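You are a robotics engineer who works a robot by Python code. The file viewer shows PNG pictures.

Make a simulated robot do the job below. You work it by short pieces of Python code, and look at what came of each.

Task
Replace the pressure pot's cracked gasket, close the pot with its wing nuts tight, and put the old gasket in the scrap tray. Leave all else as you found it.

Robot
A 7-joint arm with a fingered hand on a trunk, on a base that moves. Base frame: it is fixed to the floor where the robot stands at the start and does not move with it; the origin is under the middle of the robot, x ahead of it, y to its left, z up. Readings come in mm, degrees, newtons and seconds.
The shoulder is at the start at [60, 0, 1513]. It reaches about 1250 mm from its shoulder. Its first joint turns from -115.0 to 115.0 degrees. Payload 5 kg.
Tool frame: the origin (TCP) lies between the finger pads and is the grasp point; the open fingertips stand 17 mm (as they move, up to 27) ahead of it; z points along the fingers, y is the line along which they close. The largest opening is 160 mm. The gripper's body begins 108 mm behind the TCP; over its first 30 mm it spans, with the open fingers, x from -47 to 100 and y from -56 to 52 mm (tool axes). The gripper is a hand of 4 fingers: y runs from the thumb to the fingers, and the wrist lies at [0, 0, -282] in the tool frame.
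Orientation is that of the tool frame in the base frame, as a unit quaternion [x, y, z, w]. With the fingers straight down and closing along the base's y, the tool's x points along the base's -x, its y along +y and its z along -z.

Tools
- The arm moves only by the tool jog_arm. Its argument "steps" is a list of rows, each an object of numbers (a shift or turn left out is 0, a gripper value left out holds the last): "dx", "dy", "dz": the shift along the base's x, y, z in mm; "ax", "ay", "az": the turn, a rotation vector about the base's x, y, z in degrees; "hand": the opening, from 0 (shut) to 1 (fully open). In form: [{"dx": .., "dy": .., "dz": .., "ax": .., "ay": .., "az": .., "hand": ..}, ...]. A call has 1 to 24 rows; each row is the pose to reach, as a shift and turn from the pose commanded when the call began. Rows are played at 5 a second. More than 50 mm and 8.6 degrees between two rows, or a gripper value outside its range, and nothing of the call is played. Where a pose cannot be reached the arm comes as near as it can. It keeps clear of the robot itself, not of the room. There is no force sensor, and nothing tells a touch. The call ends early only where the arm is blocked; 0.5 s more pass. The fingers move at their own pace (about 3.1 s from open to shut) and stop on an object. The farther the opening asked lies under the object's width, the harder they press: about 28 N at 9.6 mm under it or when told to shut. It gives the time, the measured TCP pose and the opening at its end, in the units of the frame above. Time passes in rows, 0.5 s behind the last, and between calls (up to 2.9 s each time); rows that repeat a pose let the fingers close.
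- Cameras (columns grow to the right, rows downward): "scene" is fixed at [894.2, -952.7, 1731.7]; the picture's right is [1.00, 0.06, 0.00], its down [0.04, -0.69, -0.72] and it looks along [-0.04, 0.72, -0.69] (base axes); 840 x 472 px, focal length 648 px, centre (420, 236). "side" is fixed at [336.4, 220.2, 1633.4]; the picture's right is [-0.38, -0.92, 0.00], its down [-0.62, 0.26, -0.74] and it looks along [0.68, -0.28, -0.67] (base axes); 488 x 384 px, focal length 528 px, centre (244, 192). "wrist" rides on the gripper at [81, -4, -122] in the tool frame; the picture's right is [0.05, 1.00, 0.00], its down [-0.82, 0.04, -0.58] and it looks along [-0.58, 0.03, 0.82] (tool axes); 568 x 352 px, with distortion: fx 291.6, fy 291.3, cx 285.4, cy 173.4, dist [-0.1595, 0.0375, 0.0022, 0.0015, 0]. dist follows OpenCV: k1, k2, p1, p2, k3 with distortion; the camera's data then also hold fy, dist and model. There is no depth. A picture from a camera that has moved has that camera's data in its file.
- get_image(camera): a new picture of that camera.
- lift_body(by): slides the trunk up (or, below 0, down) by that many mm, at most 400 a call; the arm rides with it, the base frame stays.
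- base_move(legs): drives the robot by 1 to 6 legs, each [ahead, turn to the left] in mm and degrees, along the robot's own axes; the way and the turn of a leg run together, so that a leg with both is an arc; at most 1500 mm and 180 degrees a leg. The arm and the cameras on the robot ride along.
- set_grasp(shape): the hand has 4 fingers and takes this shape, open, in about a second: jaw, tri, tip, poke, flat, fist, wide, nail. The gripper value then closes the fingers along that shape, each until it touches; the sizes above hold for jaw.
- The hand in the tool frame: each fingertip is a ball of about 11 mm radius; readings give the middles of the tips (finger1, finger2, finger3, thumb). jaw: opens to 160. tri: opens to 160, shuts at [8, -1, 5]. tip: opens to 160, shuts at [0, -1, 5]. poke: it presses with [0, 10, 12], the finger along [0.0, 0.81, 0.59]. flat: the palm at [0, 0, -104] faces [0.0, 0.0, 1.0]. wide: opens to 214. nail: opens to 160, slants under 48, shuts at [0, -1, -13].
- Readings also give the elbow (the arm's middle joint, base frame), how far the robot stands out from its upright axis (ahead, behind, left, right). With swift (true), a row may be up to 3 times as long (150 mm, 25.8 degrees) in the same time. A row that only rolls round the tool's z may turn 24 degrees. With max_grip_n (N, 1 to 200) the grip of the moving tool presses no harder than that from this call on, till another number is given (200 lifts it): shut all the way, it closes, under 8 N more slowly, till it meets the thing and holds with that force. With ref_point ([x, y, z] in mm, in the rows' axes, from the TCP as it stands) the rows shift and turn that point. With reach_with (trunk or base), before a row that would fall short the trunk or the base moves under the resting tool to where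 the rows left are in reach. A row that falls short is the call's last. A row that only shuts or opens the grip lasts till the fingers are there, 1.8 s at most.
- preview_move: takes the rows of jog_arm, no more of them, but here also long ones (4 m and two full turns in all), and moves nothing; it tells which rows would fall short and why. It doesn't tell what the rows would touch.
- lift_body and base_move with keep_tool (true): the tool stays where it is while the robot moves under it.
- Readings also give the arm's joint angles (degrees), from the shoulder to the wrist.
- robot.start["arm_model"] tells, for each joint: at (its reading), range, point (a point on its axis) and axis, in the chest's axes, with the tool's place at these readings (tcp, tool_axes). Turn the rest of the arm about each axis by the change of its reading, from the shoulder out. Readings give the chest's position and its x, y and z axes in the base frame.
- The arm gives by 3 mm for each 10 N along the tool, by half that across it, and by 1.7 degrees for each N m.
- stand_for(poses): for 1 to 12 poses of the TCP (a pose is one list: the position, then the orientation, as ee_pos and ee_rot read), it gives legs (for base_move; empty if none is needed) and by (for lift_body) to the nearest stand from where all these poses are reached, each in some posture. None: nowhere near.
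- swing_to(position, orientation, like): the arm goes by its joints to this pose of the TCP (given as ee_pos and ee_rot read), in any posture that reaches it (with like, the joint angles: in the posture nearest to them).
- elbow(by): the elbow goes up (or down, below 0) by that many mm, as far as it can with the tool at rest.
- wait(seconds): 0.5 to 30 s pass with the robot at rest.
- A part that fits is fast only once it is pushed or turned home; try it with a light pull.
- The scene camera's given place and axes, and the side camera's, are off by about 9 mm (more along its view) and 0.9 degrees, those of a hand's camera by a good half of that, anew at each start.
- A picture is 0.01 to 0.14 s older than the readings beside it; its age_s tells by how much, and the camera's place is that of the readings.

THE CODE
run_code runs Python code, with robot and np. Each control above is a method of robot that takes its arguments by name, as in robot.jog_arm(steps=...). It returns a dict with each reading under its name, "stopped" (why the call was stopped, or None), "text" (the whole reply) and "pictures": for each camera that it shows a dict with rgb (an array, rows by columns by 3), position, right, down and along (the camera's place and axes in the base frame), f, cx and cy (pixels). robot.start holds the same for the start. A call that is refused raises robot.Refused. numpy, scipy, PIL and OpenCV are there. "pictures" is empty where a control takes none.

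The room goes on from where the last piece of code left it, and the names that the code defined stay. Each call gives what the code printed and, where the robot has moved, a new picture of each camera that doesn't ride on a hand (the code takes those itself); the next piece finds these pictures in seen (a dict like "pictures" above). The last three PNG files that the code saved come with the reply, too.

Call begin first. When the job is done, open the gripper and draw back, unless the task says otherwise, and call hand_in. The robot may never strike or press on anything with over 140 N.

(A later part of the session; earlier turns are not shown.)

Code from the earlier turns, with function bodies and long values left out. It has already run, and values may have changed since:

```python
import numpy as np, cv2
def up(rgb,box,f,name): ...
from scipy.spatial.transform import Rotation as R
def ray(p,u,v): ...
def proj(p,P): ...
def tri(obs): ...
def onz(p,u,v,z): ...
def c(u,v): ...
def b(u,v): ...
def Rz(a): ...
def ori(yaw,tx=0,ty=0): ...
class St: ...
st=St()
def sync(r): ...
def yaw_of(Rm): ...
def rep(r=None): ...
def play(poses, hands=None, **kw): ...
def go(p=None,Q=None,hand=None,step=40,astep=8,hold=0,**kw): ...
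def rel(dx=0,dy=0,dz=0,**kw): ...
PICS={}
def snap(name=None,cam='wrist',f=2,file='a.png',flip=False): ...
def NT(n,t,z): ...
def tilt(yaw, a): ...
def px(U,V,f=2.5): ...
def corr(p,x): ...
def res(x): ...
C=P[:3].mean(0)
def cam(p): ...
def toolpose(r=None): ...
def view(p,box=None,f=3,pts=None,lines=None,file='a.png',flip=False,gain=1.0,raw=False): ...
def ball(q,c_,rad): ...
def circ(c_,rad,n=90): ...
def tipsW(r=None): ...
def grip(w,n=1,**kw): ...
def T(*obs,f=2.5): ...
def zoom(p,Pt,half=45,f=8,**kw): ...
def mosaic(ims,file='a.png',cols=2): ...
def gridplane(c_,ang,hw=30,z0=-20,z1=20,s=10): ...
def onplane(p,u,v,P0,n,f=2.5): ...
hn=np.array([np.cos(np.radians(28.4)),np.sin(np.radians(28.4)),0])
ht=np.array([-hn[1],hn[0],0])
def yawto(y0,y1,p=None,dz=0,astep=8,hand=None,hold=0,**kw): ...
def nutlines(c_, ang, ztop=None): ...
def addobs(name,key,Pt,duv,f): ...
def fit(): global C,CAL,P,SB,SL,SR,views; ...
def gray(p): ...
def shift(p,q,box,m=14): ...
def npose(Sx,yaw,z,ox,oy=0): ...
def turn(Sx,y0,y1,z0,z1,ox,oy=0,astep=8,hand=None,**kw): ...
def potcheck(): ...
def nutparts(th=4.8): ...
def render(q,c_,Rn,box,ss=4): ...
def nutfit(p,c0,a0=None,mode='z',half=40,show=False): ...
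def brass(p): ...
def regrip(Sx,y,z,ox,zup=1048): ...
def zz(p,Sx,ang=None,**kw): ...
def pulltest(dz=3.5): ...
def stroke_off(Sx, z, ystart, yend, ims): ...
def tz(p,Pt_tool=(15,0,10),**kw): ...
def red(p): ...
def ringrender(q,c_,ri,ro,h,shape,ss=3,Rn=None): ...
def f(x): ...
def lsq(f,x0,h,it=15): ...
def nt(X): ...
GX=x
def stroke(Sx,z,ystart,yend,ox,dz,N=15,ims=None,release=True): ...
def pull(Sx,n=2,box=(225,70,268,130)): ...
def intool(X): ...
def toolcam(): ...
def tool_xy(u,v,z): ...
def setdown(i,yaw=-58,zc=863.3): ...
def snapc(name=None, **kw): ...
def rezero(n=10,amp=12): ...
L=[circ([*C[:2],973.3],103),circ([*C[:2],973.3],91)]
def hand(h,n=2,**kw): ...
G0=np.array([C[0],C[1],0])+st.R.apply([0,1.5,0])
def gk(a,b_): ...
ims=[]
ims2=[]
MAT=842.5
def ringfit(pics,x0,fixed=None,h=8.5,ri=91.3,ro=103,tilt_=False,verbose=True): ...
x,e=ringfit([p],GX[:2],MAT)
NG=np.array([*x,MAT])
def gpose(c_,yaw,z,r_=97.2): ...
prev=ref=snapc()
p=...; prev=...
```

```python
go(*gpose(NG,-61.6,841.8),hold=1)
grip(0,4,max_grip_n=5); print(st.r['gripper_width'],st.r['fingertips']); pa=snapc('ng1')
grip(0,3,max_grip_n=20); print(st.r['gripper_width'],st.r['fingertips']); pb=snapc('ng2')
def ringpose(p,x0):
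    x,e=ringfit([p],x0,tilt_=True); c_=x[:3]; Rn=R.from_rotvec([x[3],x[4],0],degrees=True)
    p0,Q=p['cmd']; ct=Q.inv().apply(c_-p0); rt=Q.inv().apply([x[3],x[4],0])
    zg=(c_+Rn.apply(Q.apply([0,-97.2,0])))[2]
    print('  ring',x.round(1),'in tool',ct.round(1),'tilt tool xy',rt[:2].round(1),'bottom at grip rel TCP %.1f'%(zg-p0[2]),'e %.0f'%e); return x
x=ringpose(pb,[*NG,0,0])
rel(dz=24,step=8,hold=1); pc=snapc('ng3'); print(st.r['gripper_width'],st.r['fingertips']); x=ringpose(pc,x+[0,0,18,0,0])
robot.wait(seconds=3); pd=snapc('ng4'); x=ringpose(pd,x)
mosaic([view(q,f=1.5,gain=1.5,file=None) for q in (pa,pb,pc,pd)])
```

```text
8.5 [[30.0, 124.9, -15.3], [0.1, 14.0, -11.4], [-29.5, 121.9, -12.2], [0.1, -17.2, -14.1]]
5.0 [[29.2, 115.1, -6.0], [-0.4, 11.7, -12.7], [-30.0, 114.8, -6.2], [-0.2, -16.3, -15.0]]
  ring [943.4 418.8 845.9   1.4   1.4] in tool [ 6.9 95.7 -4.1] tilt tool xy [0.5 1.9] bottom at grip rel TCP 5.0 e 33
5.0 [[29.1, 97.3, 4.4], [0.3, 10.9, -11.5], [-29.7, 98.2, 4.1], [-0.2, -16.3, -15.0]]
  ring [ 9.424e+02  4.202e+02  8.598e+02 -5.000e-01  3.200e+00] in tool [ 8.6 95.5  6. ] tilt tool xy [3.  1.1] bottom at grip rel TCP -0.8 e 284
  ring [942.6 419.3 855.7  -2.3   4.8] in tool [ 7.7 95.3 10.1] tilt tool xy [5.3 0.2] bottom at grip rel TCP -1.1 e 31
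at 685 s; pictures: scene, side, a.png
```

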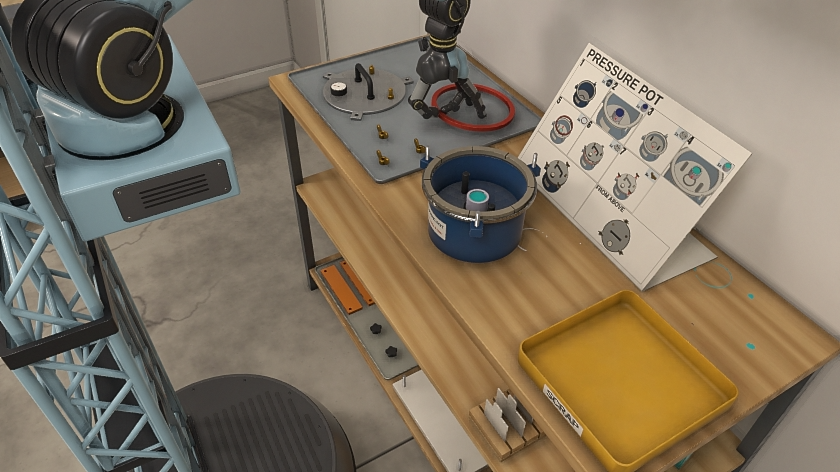

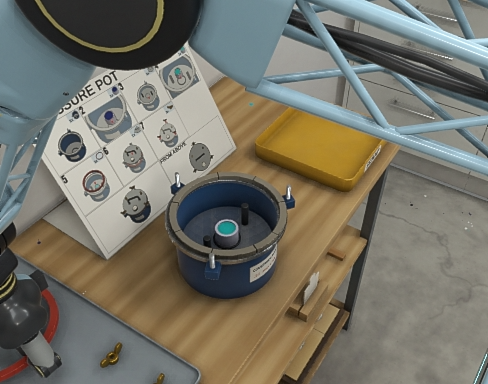

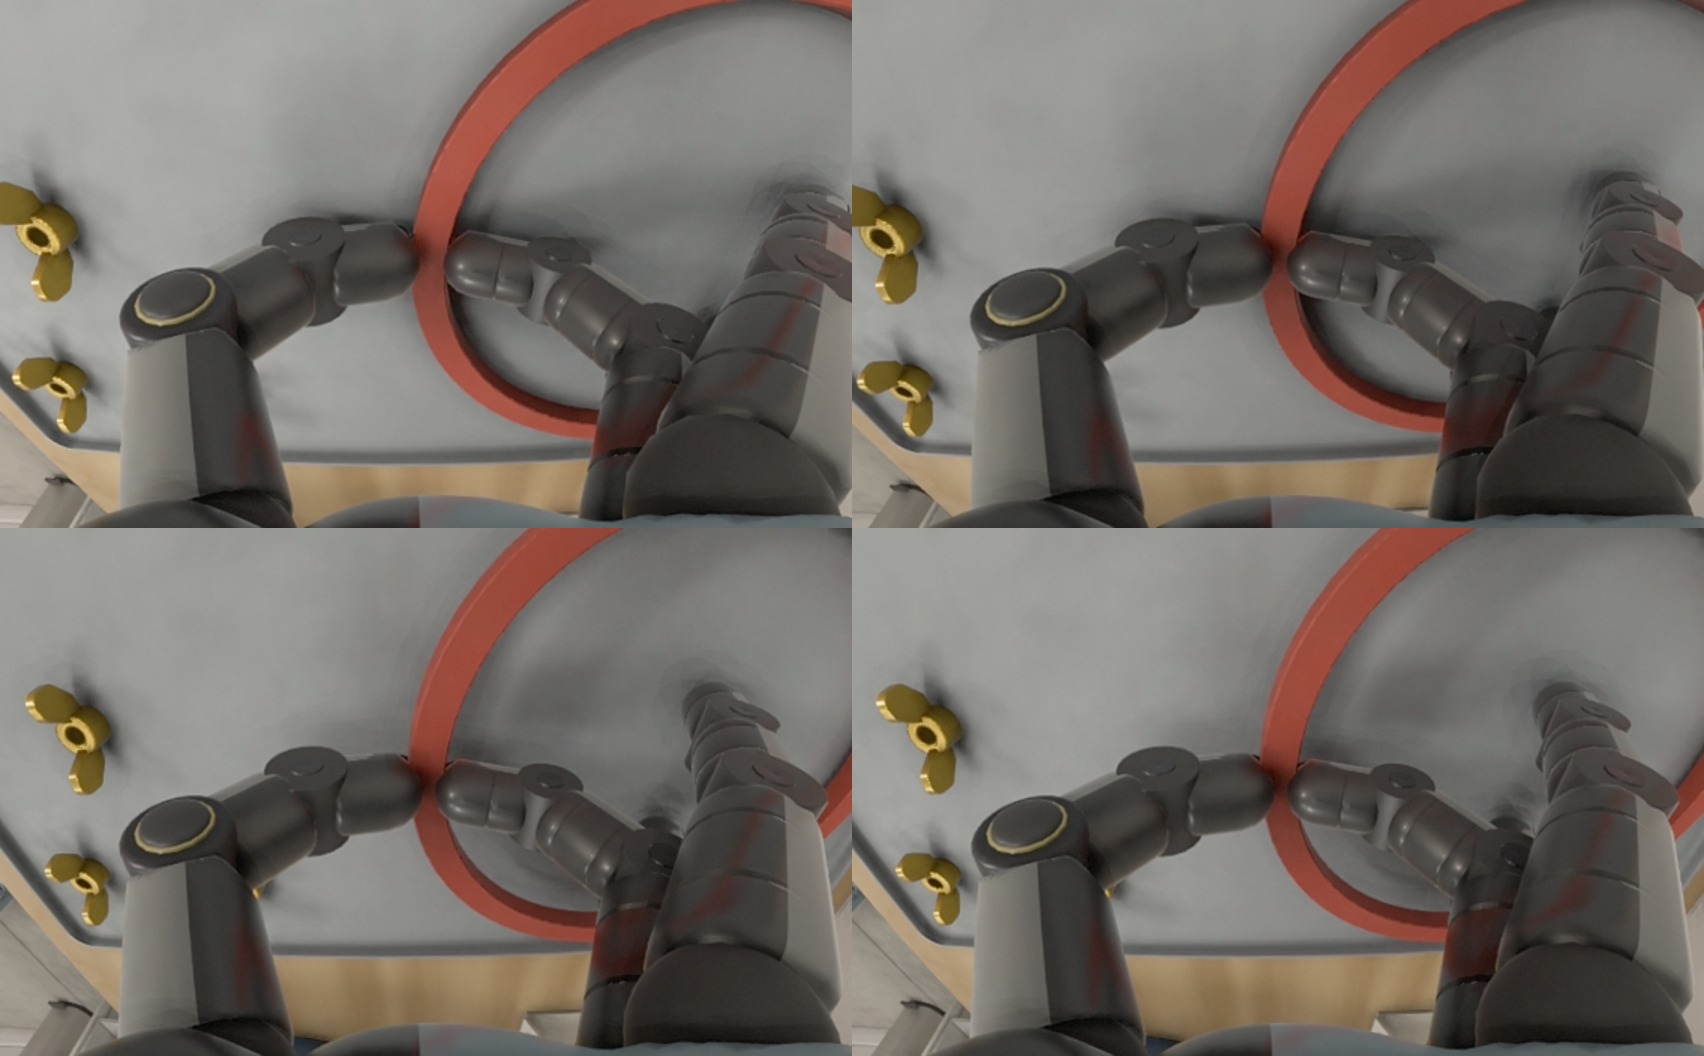

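```python
rel(dz=15,step=8,hold=1); pe=snapc('ng5'); x=ringpose(pe,x+[0,0,15,0,0]); print(st.r['fingertips'])
st.r=robot.wait(seconds=8); pf=snapc('ng6'); x=ringpose(pf,x); print(st.r['fingertips'])
mosaic([view(q,f=1.5,gain=1.5,file=None) for q in (pe,pf)])
print('cup',T(('o1',713,347),('o2',717,337),('o3',711,348),('wg0',720,273),('o5',719,318)))
print('postL',T(('o1',721,245),('o2',843,364),('o3',704,471),('wg0',863,165)))
print('postR',T(('o1',705,470),('o2',586,351),('o3',718,247),('wg0',600,415)))
print('studs',T(('o1',523,121),('o2',1054,287),('o3',832,634)),T(('o1',562,621),('o2',392,251),('o3',941,148)),T(('o1',1037,452),('o2',699,645),('o3',377,419)))
```

```text
ring [942.9 420.4 871.4  -2.4   4.7] in tool [ 8.5 96.   9.4] tilt tool xy [5.2 0.1] bottom at grip rel TCP -0.5 e 34
[[29.1, 97.3, 4.4], [0.3, 10.9, -11.5], [-30.0, 97.1, 4.4], [-0.2, -16.3, -15.0]]
  ring [942.6 420.4 871.4  -2.3   4.7] in tool [ 8.6 95.8  9.4] tilt tool xy [5.3 0.2] bottom at grip rel TCP -0.5 e 25
[[29.6, 93.6, 3.8], [0.3, 10.9, -11.5], [-30.0, 97.1, 4.4], [-0.2, -16.3, -15.0]]
cup (array([951.1,   2.3, 923.8]), [1.4, 0.9, 0.9, 1.3, 1.5])
postL (array([926.1,  48. , 941.4]), [1.1, 1.2, 0.1, 2.2])
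postR (array([976.2, -44.6, 941.6]), [1.4, 0.5, 0.6, 1.2])
studs (array([848.1,  64.8, 988.3]), [0.6, 0.3, 0.5]) (array([ 948.3, -119.5,  988.5]), [0.7, 0.6, 0.5]) (array([1056.7,   59.1,  988.7]), [1.1, 0.3, 0.8])
at 694 s; pictures: scene, side, a.png
```

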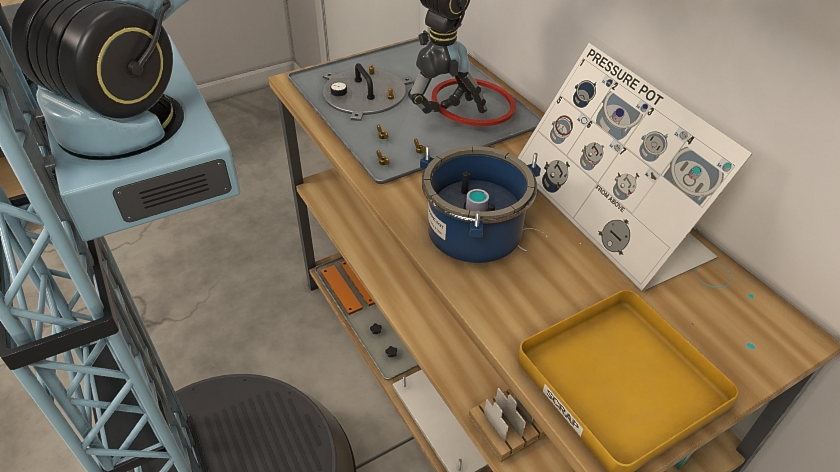

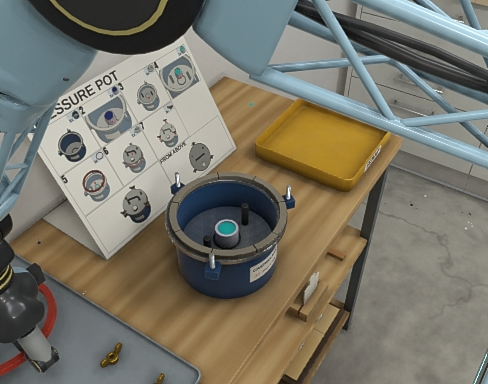

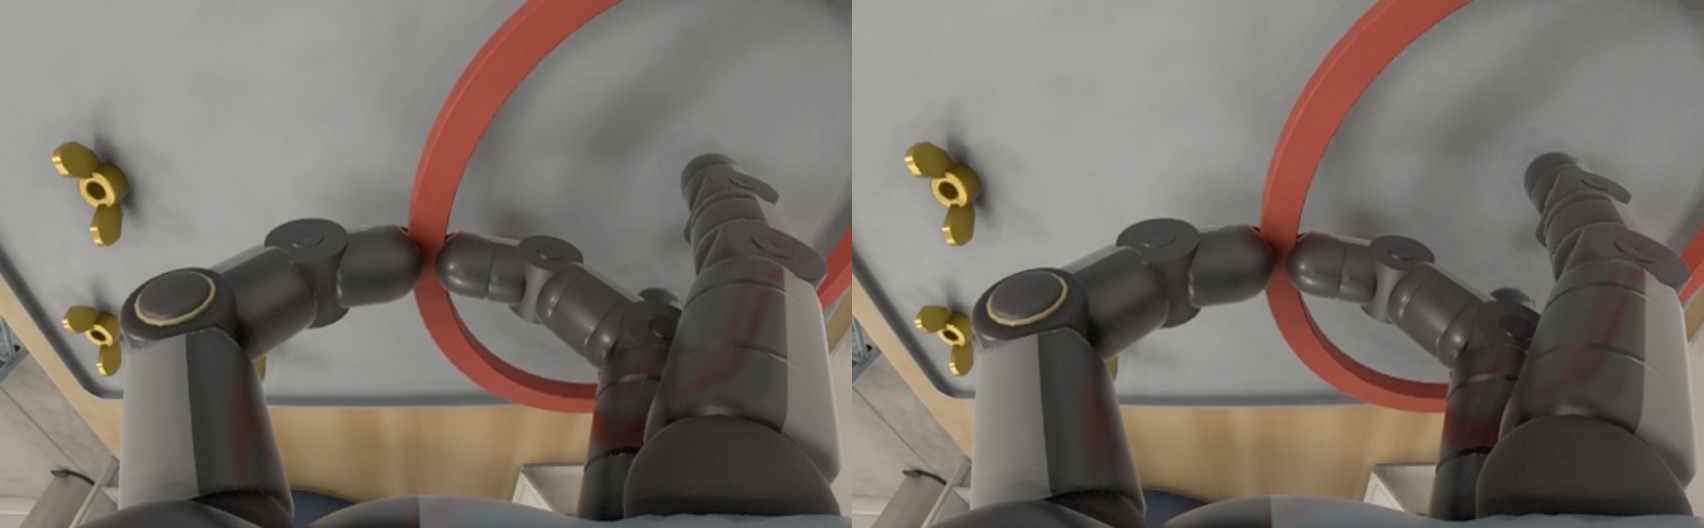

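```python
rel(dz=-10,step=5)
grip(0,3,max_grip_n=12); st.r=robot.wait(seconds=2); pf=snapc(); x=ringpose(pf,x+[0,0,-10,0,0]); print(st.r['fingertips'])
st.r=robot.wait(seconds=3); pf=snapc(); x=ringpose(pf,x); print(st.r['fingertips'])
go(*gpose(NG,-61.6,850),step=3); go(*gpose(NG,-61.6,844),step=2,hold=2); pf=snapc(); x=ringpose(pf,[*x[:2],MAT,0,0]); print(st.r['fingertips']); rep()
grip(26,3); pg=snapc(); x=ringpose(pg,[*x[:2],MAT,0,0])
go(*gpose(NG,-61.6,900),step=10,hold=1); ph=snapc('ng7'); x2,e=ringfit([ph],x[:2],MAT); print(x2,e)
mosaic([view(q,f=1.5,gain=1.5,file=None) for q in (pf,pg,ph)])
```

```text
ring [941.1 420.6 857.7  -3.2   6.6] in tool [ 9.6 94.6 13.1] tilt tool xy [7.3 0.3] bottom at grip rel TCP -0.8 e 8
[[29.6, 93.6, 3.8], [0.3, 10.9, -11.5], [-30.0, 97.1, 4.4], [0.0, -16.2, -14.0]]
  ring [941.1 420.6 857.4  -3.2   6.7] in tool [ 9.6 94.5 13.4] tilt tool xy [7.5 0.3] bottom at grip rel TCP -0.8 e 9
[[29.6, 93.6, 3.8], [0.3, 10.9, -11.5], [-30.0, 97.1, 4.4], [0.0, -16.2, -14.0]]
  ring [939.5 425.1 848.7   3.6   3.6] in tool [14.3 95.3 -4.7] tilt tool xy [1.4 4.9] bottom at grip rel TCP 7.1 e 259
[[30.0, 94.6, 4.1], [0.3, 10.9, -11.5], [-29.8, 97.9, 4.3], [0.0, -16.2, -14.0]]
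t 703.0 pos [862.1, 367.7, 851.3] err [-0.4  0.5  7.3] yaw -61.9 rerr [ 1.4 -2.3 -0.2] w 4.7 J [-30.4, 65.5, -7.9, 85.9, 13.2, 27.0, 19.2]  
  ring [ 9.417e+02  4.200e+02  8.420e+02 -5.000e-01 -5.000e-01] in tool [ 8.7 94.8  2. ] tilt tool xy [-0.2 -0.7] bottom at grip rel TCP -2.3 e 4
[942.83862399 420.50964657] 17.205011159564087
at 707 s; pictures: scene, side, a.png
```

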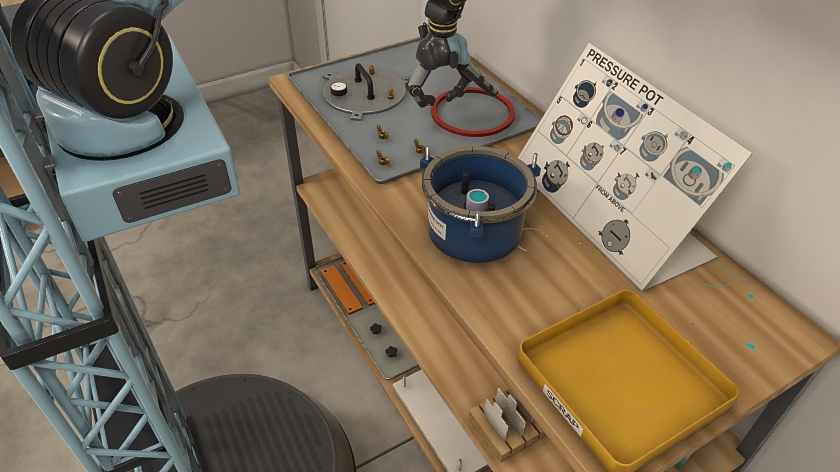

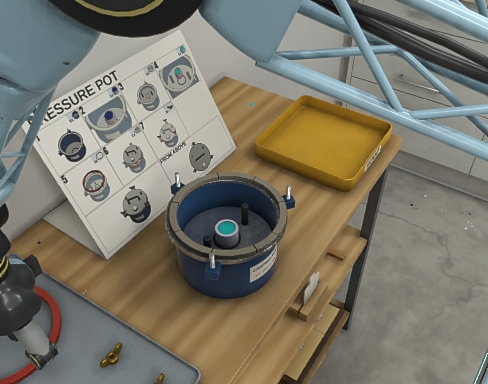

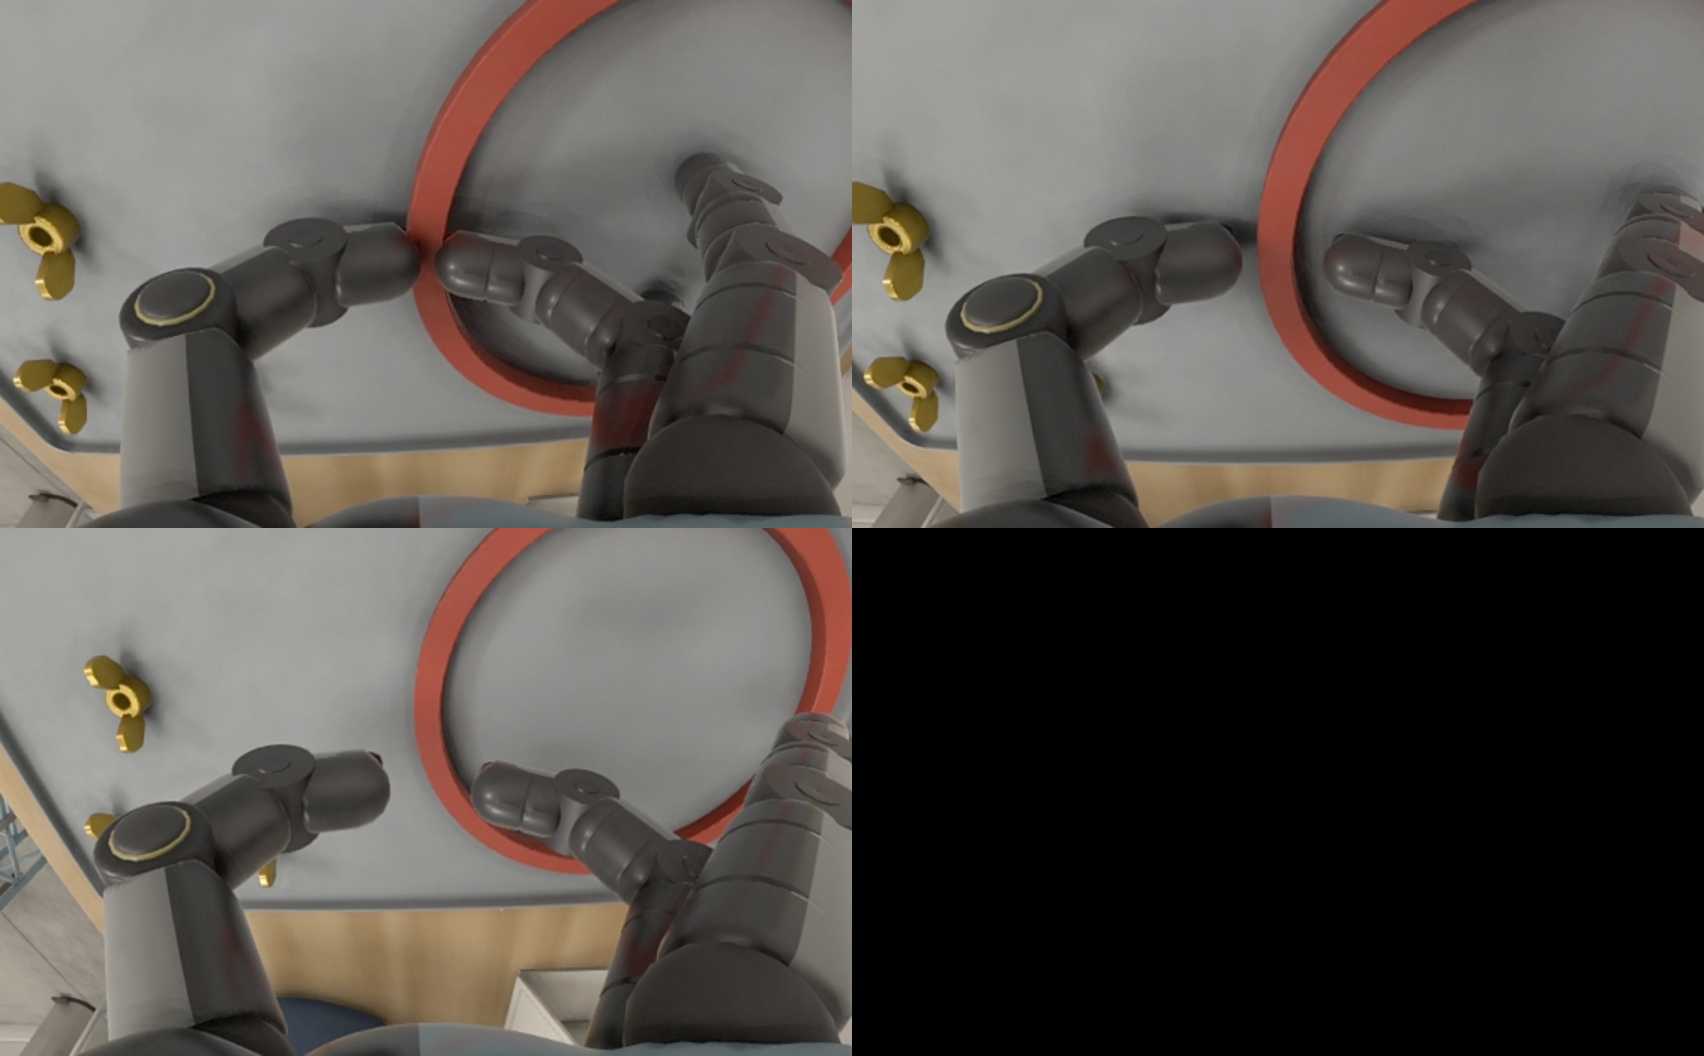

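```python
NG=np.array([*x2,MAT])
go([st.p[0],st.p[1],1060]); OG=C-2*hn-1*ht
go(*gpose(OG,-61.6,1060)); go(*gpose(OG,-61.6,985),step=12,hold=2); rep(); pa=snapc('og0')
Lg=[circ([*OG[:2],974.5],103),circ([*OG[:2],974.5],91.3)]
view(pa,f=2.5,gain=1.4,lines=Lg)
```

```text
t 713.5 pos [863.6, -47.5, 984.8] err [-0.2 -0.5 -0.2] yaw -61.7 rerr [-0.   0.2 -0.1] w 26.7 J [2.3, 37.6, -3.5, 132.7, 12.6, 10.0, -14.0]
at 714 s; pictures: scene, side, a.png
```

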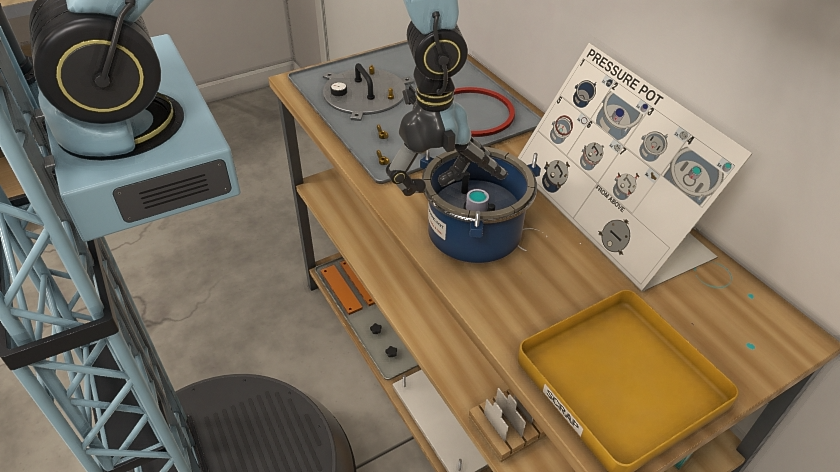

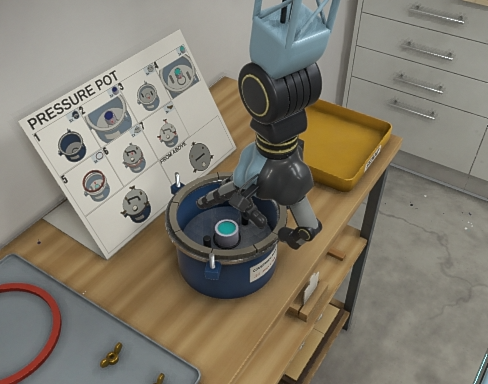

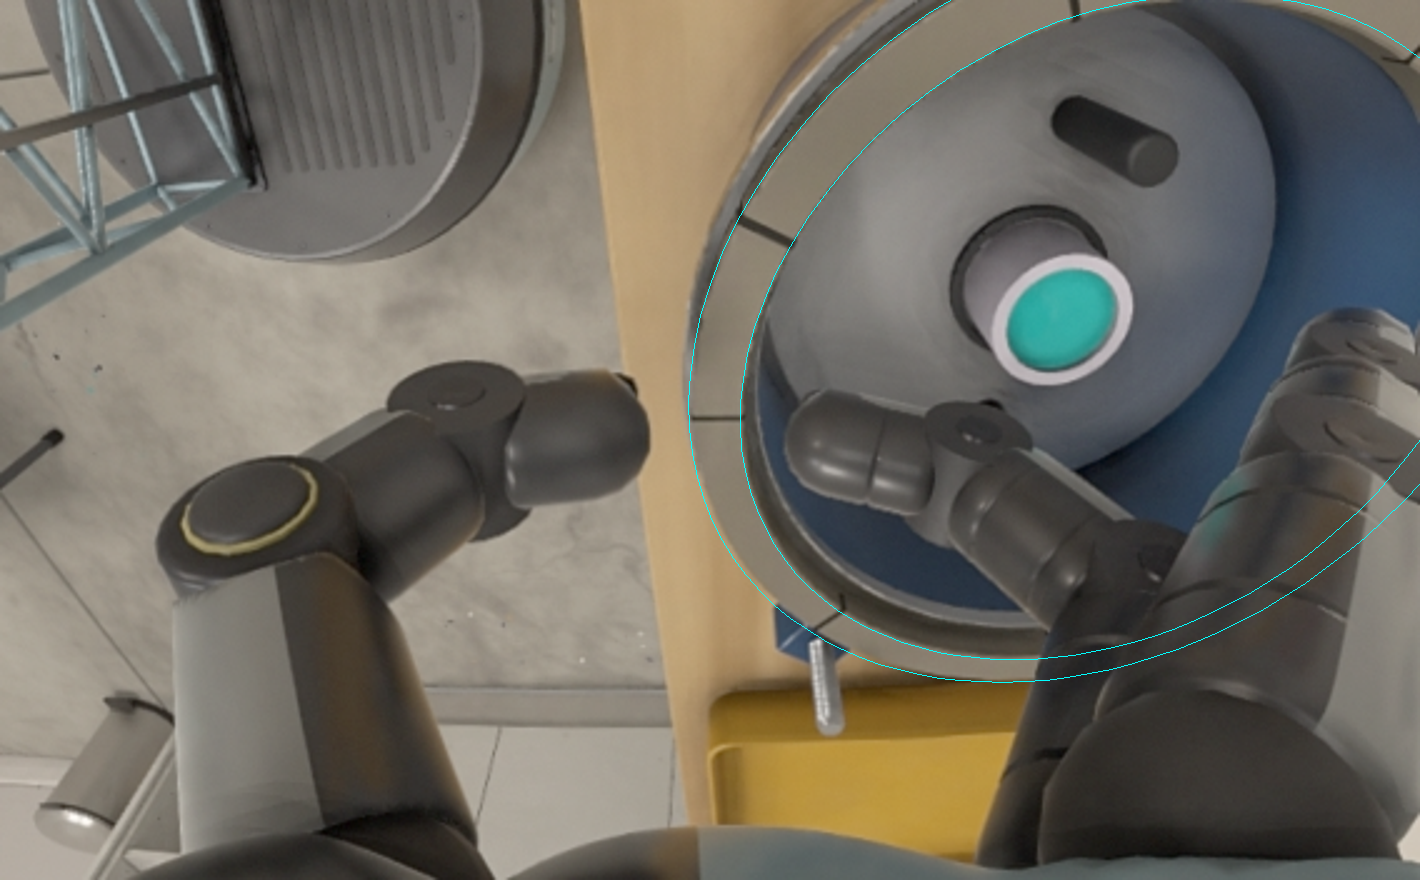

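```python
go(*gpose(OG,-61.6,972),step=5); go(*gpose(OG,-61.6,967.0),step=2,hold=2); rep(); pa=snapc()
grip(3,4,max_grip_n=5); print(st.r['gripper_width'],st.r['fingertips']); rep()
grip(3,4,max_grip_n=22); print(st.r['gripper_width'],st.r['fingertips']); pb=snapc(); rep()
rel(dz=24,step=6,hold=2); pc=snapc(); print(st.r['gripper_width'],st.r['fingertips']); rep()
st.r=robot.wait(seconds=3); pd=snapc(); print(st.r['gripper_width'],st.r['fingertips'])
print(shift(pc,pd,(290,60,340,110)),shift(pc,pd,(310,225,350,265)))
mosaic([view(q,f=1.5,gain=1.4,file=None) for q in (pa,pb,pc,pd)])
a=snap(cam='scene',file=None); b_=snap(cam='side',file=None)
mosaic([view(a,(385,100,545,280),5,file=None),view(b_,(155,130,315,310),5,file=None)],'b.png')
```

```text
t 715.6 pos [864.4, -48.6, 967.5] err [ 0.6 -1.6  0.5] yaw -61.7 rerr [-0.   0.2 -0.1] w 26.7 J [3.0, 39.8, -2.8, 132.2, 12.7, 8.2, -14.2]  
5.0 [[29.4, 104.2, -0.3], [-0.3, 11.6, -11.8], [-29.1, 104.9, 0.1], [0.1, -17.4, -14.1]]
t 718.1 pos [864.6, -48.6, 967.5] err [ 0.8 -1.6  0.5] yaw -61.7 rerr [-0.1  0.1 -0.1] w 5.0 J [3.0, 39.8, -2.8, 132.2, 12.7, 8.2, -14.2]  
3.1 [[30.0, 97.0, 2.8], [0.4, 11.3, -11.0], [-29.6, 108.3, -1.8], [-0.2, -15.7, -13.8]]
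t 719.4 pos [864.5, -48.6, 968.0] err [ 0.7 -1.6  1. ] yaw -61.8 rerr [ 0.   0.  -0.2] w 3.1 J [3.0, 39.8, -2.7, 132.3, 12.8, 8.1, -14.2]  
2.4 [[30.2, 95.4, 3.7], [0.4, 11.3, -11.0], [-29.5, 102.0, 2.3], [-0.2, -15.7, -13.8]]
t 720.8 pos [865.0, -48.1, 989.9] err [ 1.2 -1.1 -1.1] yaw -61.6 rerr [-0.1  0.2  0. ] w 2.4 J [2.1, 36.9, -3.8, 132.7, 12.4, 10.8, -13.8]  
2.3 [[30.2, 95.4, 3.7], [0.4, 11.3, -11.0], [-30.3, 94.1, 5.3], [-0.2, -15.7, -13.8]]
[-0.12  0.05  0.99] [-0.09  0.08  1.  ]
at 724 s; pictures: scene, side, a.png, b.png
```

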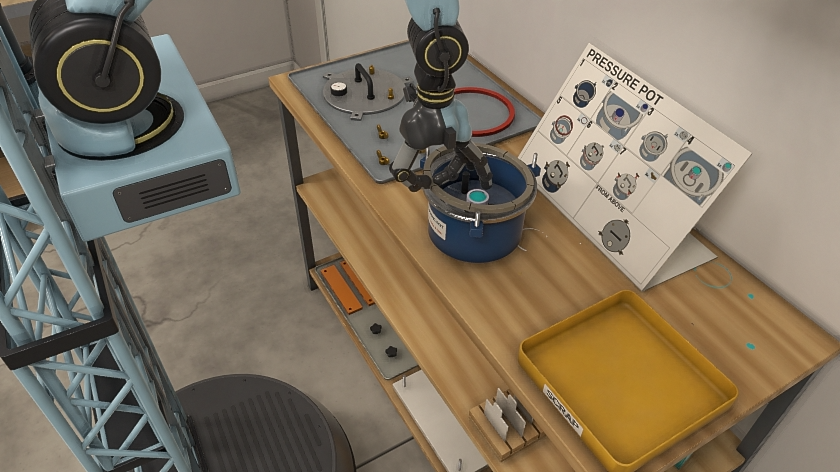

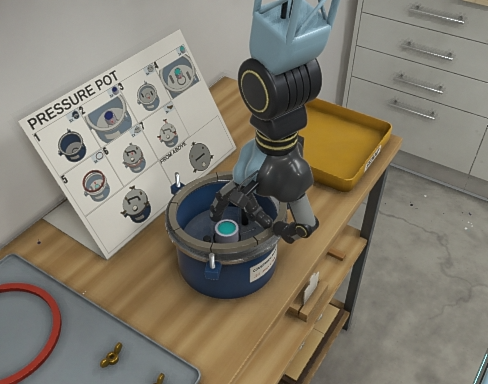

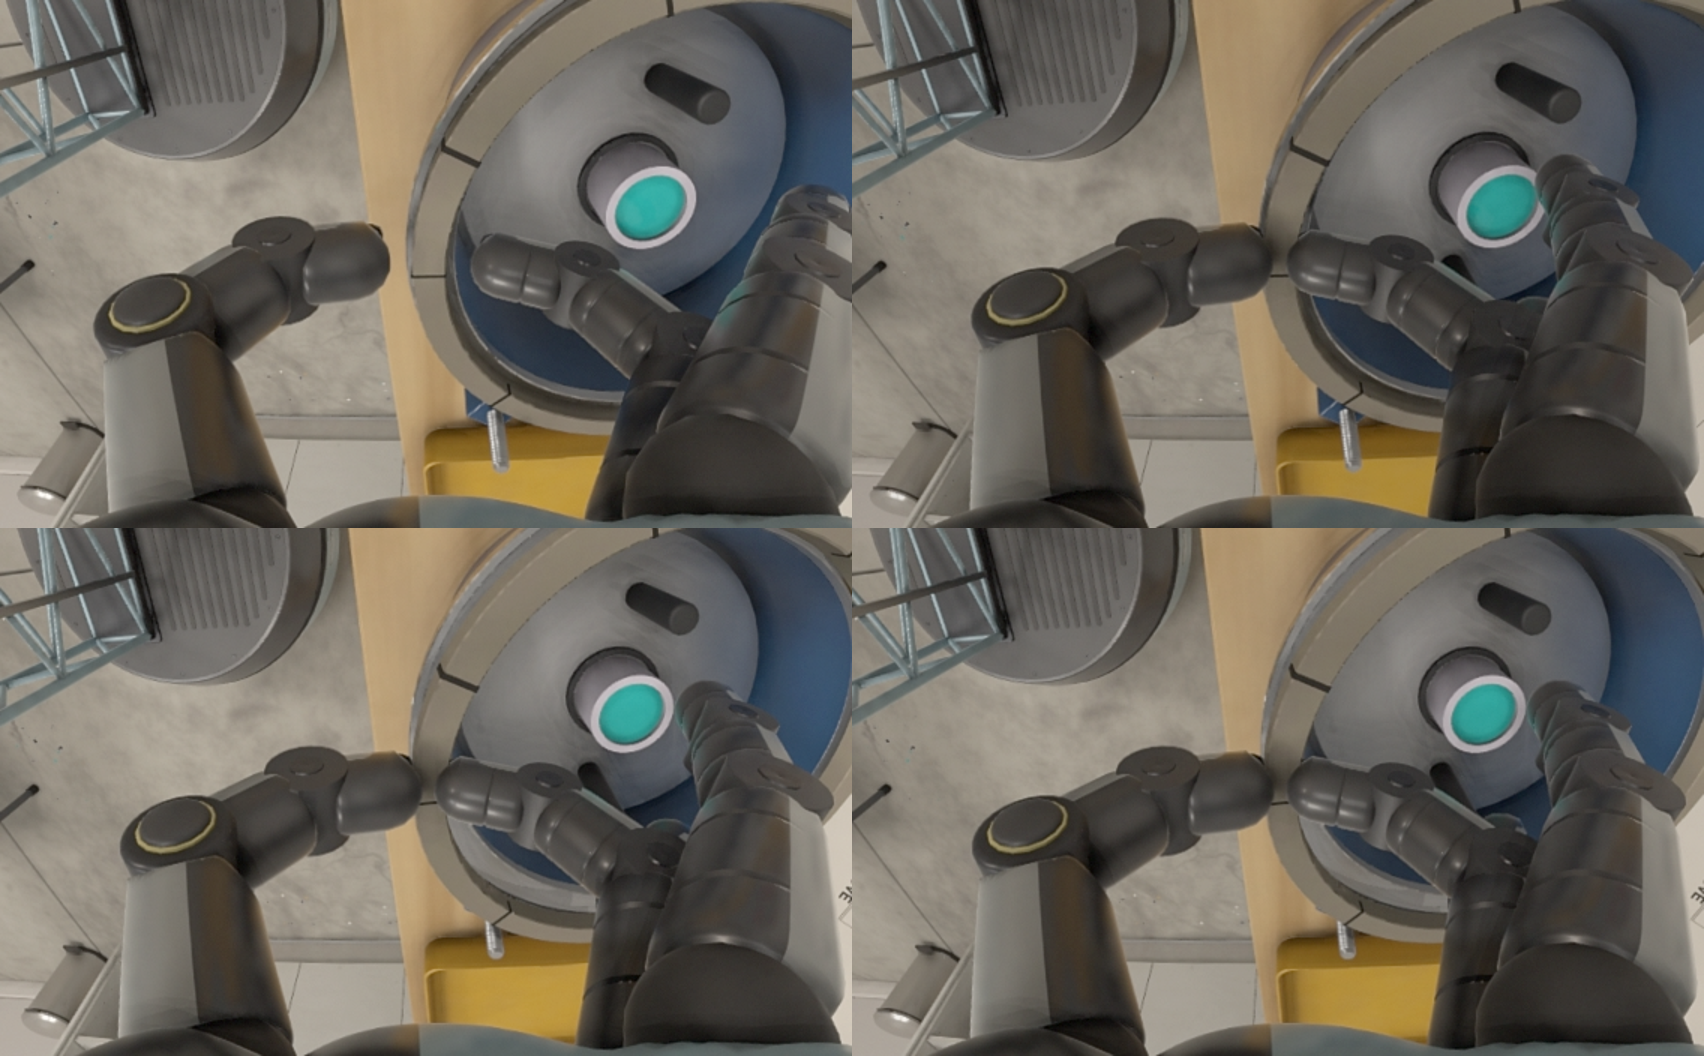

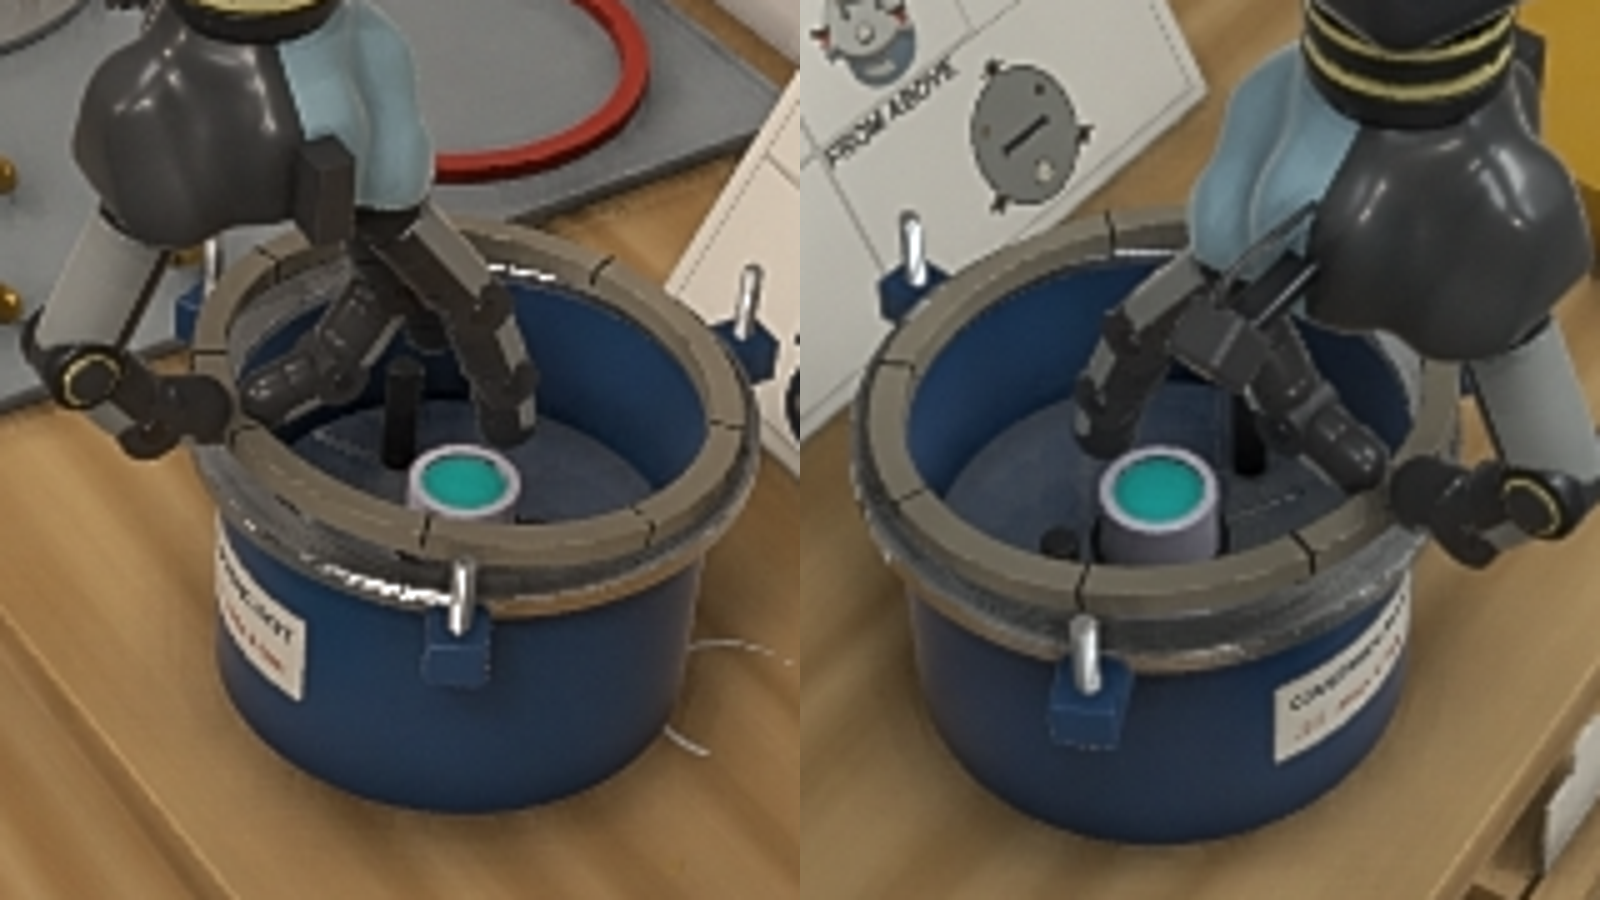

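```python
rel(dz=55,step=8,hold=1); pe=snapc(); print(shift(pd,pe,(290,60,340,110)),shift(pd,pe,(310,225,350,265)))
TC=NT(830,912,0)
go(*gpose(TC,-61.6,1046),step=15); go(*gpose(TC,-61.6,980),step=12,hold=2); rep(); p=snapc('tr0'); print(shift(pd,p,(290,60,340,110)))
def rrect(c_,ang,a,b_,rad,z):
    out=[]
    for k,(sx,sy) in enumerate(((1,1),(-1,1),(-1,-1),(1,-1))):
        for t in np.linspace(90*k,90*k+90,7): out.append([sx*(a-rad)+rad*np.cos(np.radians(t)),sy*(b_-rad)+rad*np.sin(np.radians(t)),0])
    out.append(out[0]); out=np.array(out); out=np.concatenate([np.linspace(out[i],out[i+1],6) for i in range(len(out)-1)])
    return Rz(ang).apply(out)+[c_[0],c_[1],z]
def yellow(p):
    a=p['rgb'].astype(float)+1; return np.clip((0.33-a[...,2]/a[...,0])/0.08+0.5,0,1)*(a[...,0]>60)
Lt=[rrect(TC,33.5,125,125,18,876)]
mosaic([view(PICS[n],f=1.5,file=None,lines=Lt,gain=1.2) for n in ('tr0','tip30','o1','v3')])
```

```text
[ 0.01 -0.16  0.89] [-0.32 -0.14  0.73]
t 734.3 pos [1100.3, -387.2, 981.2] err [ 0.7 -0.6  1.2] yaw -61.7 rerr [-0.1 -0.2 -0.1] w 2.5 J [40.8, 48.1, -3.9, 103.0, 5.9, 28.9, -45.0]  
[-1.49 -0.66  0.71]
at 734 s; pictures: scene, side, a.png
```

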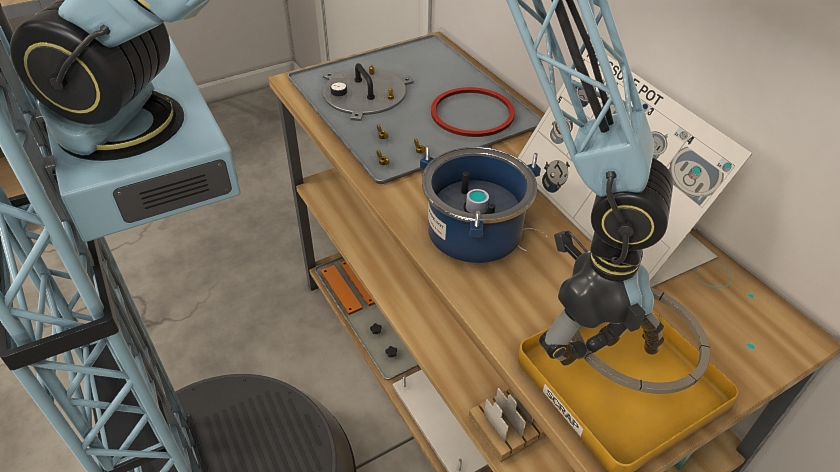

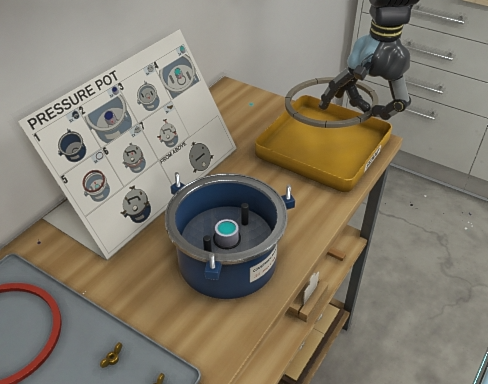

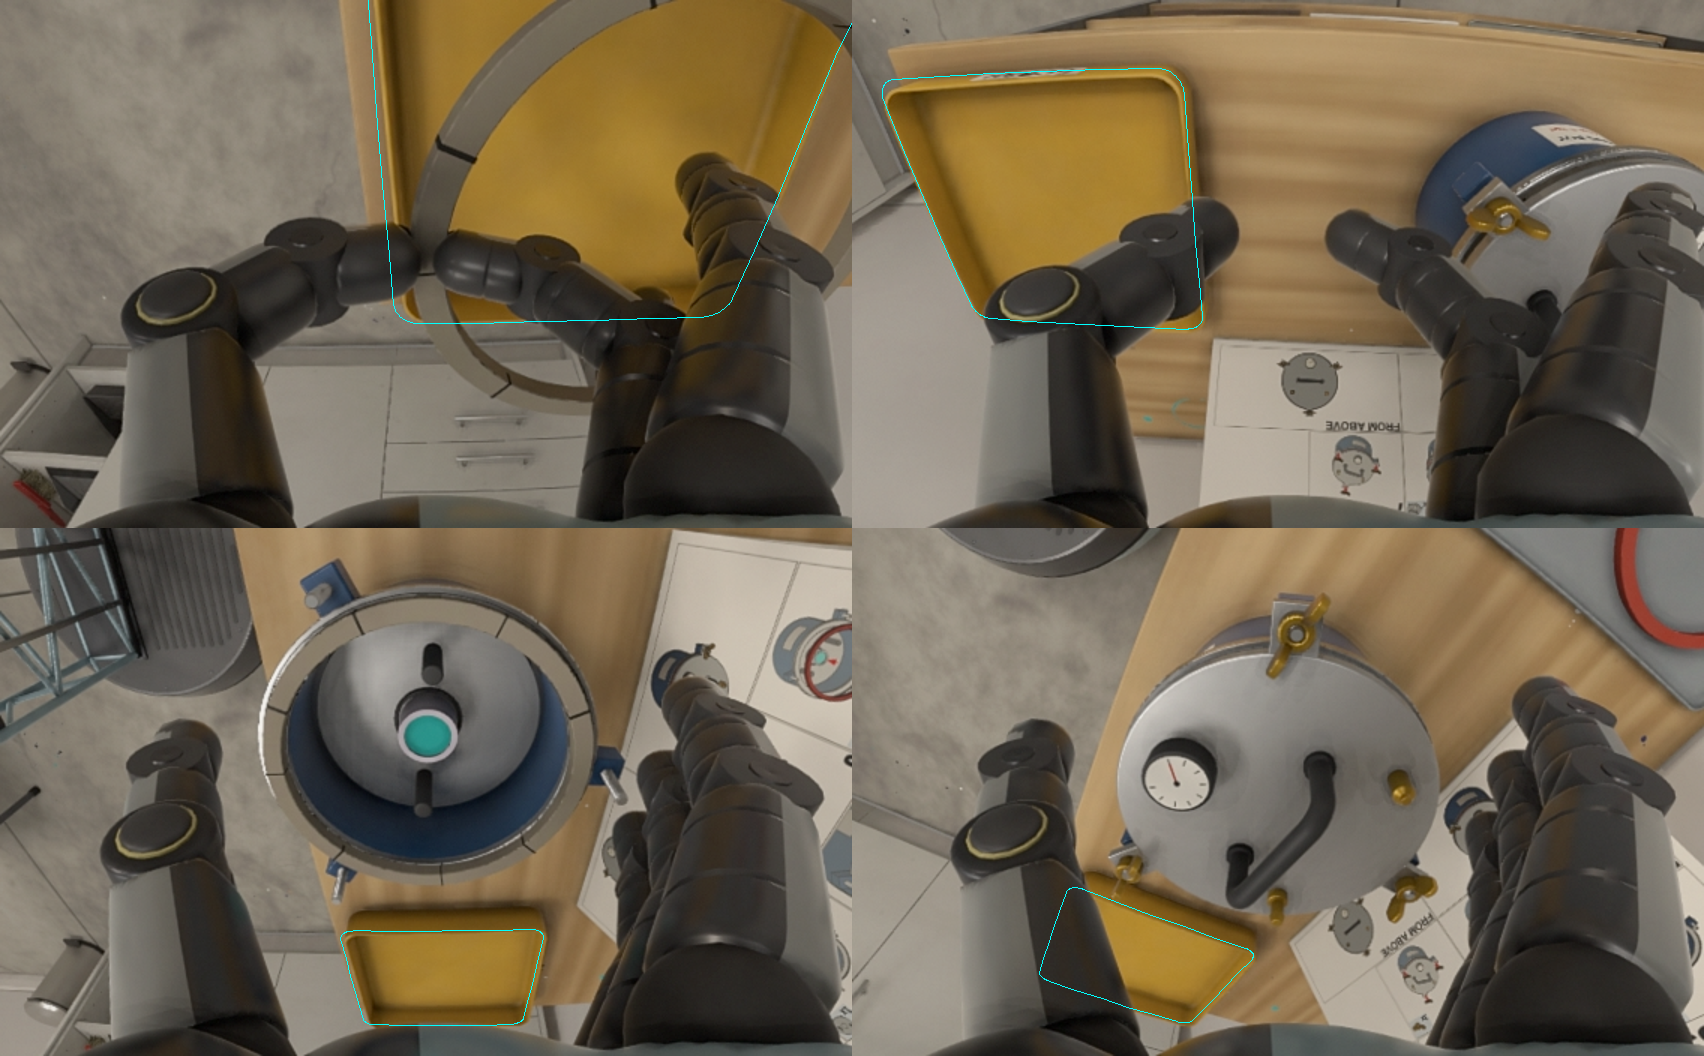

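```python
RP=[('tip30',u,v) for u,v in [(100,151),(300,141),(500,127),(550,200),(560,300),(572,500),(72,220),(132,370),(187,480),(540,548)]]+[('o1',u,v) for u,v in [(650,677),(800,676),(592,740),(899,750),(700,828),(850,826)]]+[('w1',u*1.25,v*1.25) for u,v in [(100,46),(225,120),(120,307),(20,200)]]
def f(x):
    Lr=rrect(x[:2],x[2],x[3],x[4],18,x[5]); Lr=np.concatenate([np.linspace(Lr[i],Lr[i+1],12) for i in range(len(Lr)-1)]); out=[]
    for n,u,v in RP:
        q=cam(PICS[n]); Y=Lr-q['position']; ok=(Y@q['along'])/np.linalg.norm(Y,axis=1)>0.5
        uv=proj(q,Lr[ok]); d=np.linalg.norm(uv-px(u,v),axis=1); i=min(d.argmin(),len(uv)-2); e_=uv[i+1]-uv[i]
        if np.linalg.norm(e_)<1e-6: e_=uv[min(i+2,len(uv)-1)]-uv[i-1]
        w=np.array(px(u,v))-uv[i]; out.append((e_[0]*w[1]-e_[1]*w[0])/np.linalg.norm(e_))
    return np.array(out)
xt,e=lsq(f,[TC[0],TC[1],33.5,125,125,876],[.5]*6,it=8); print(xt.round(1),e,f(xt).round(1),nt(np.r_[xt[:2],0]))
Lt=[rrect(xt[:2],xt[2],xt[3],xt[4],18,xt[5]),rrect(xt[:2],xt[2],xt[3]-3,xt[4]-3,16,842)]
mosaic([view(PICS[n],f=1.5,file=None,lines=Lt,gain=1.2) for n in ('tr0','tip30','o1','o2')])
# old ring in the hand, from its edges in the wrist picture
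view(PICS['tr0'],f=2.5,gain=1.3,file='b.png',lines=[st.p+st.R.apply(R.from_euler('x',5.5,degrees=True).apply(circ([0,97.2,-8],r_))+[0,-2,0]) for r_ in (91.3,103)])
```

```text
[1192.6 -337.8   34.   123.6  123.6  874. ] 71.66787958003162 [ 0.2 -0.8  2.1  0.6  1.  -2.4  1.1  2.3  0.5 -1.6 -1.4 -1.8  1.   1.2
 -0.   0.2 -2.7  2.1  0.6 -5.5] [838. 914.]
at 734 s; pictures: a.png, b.png
```

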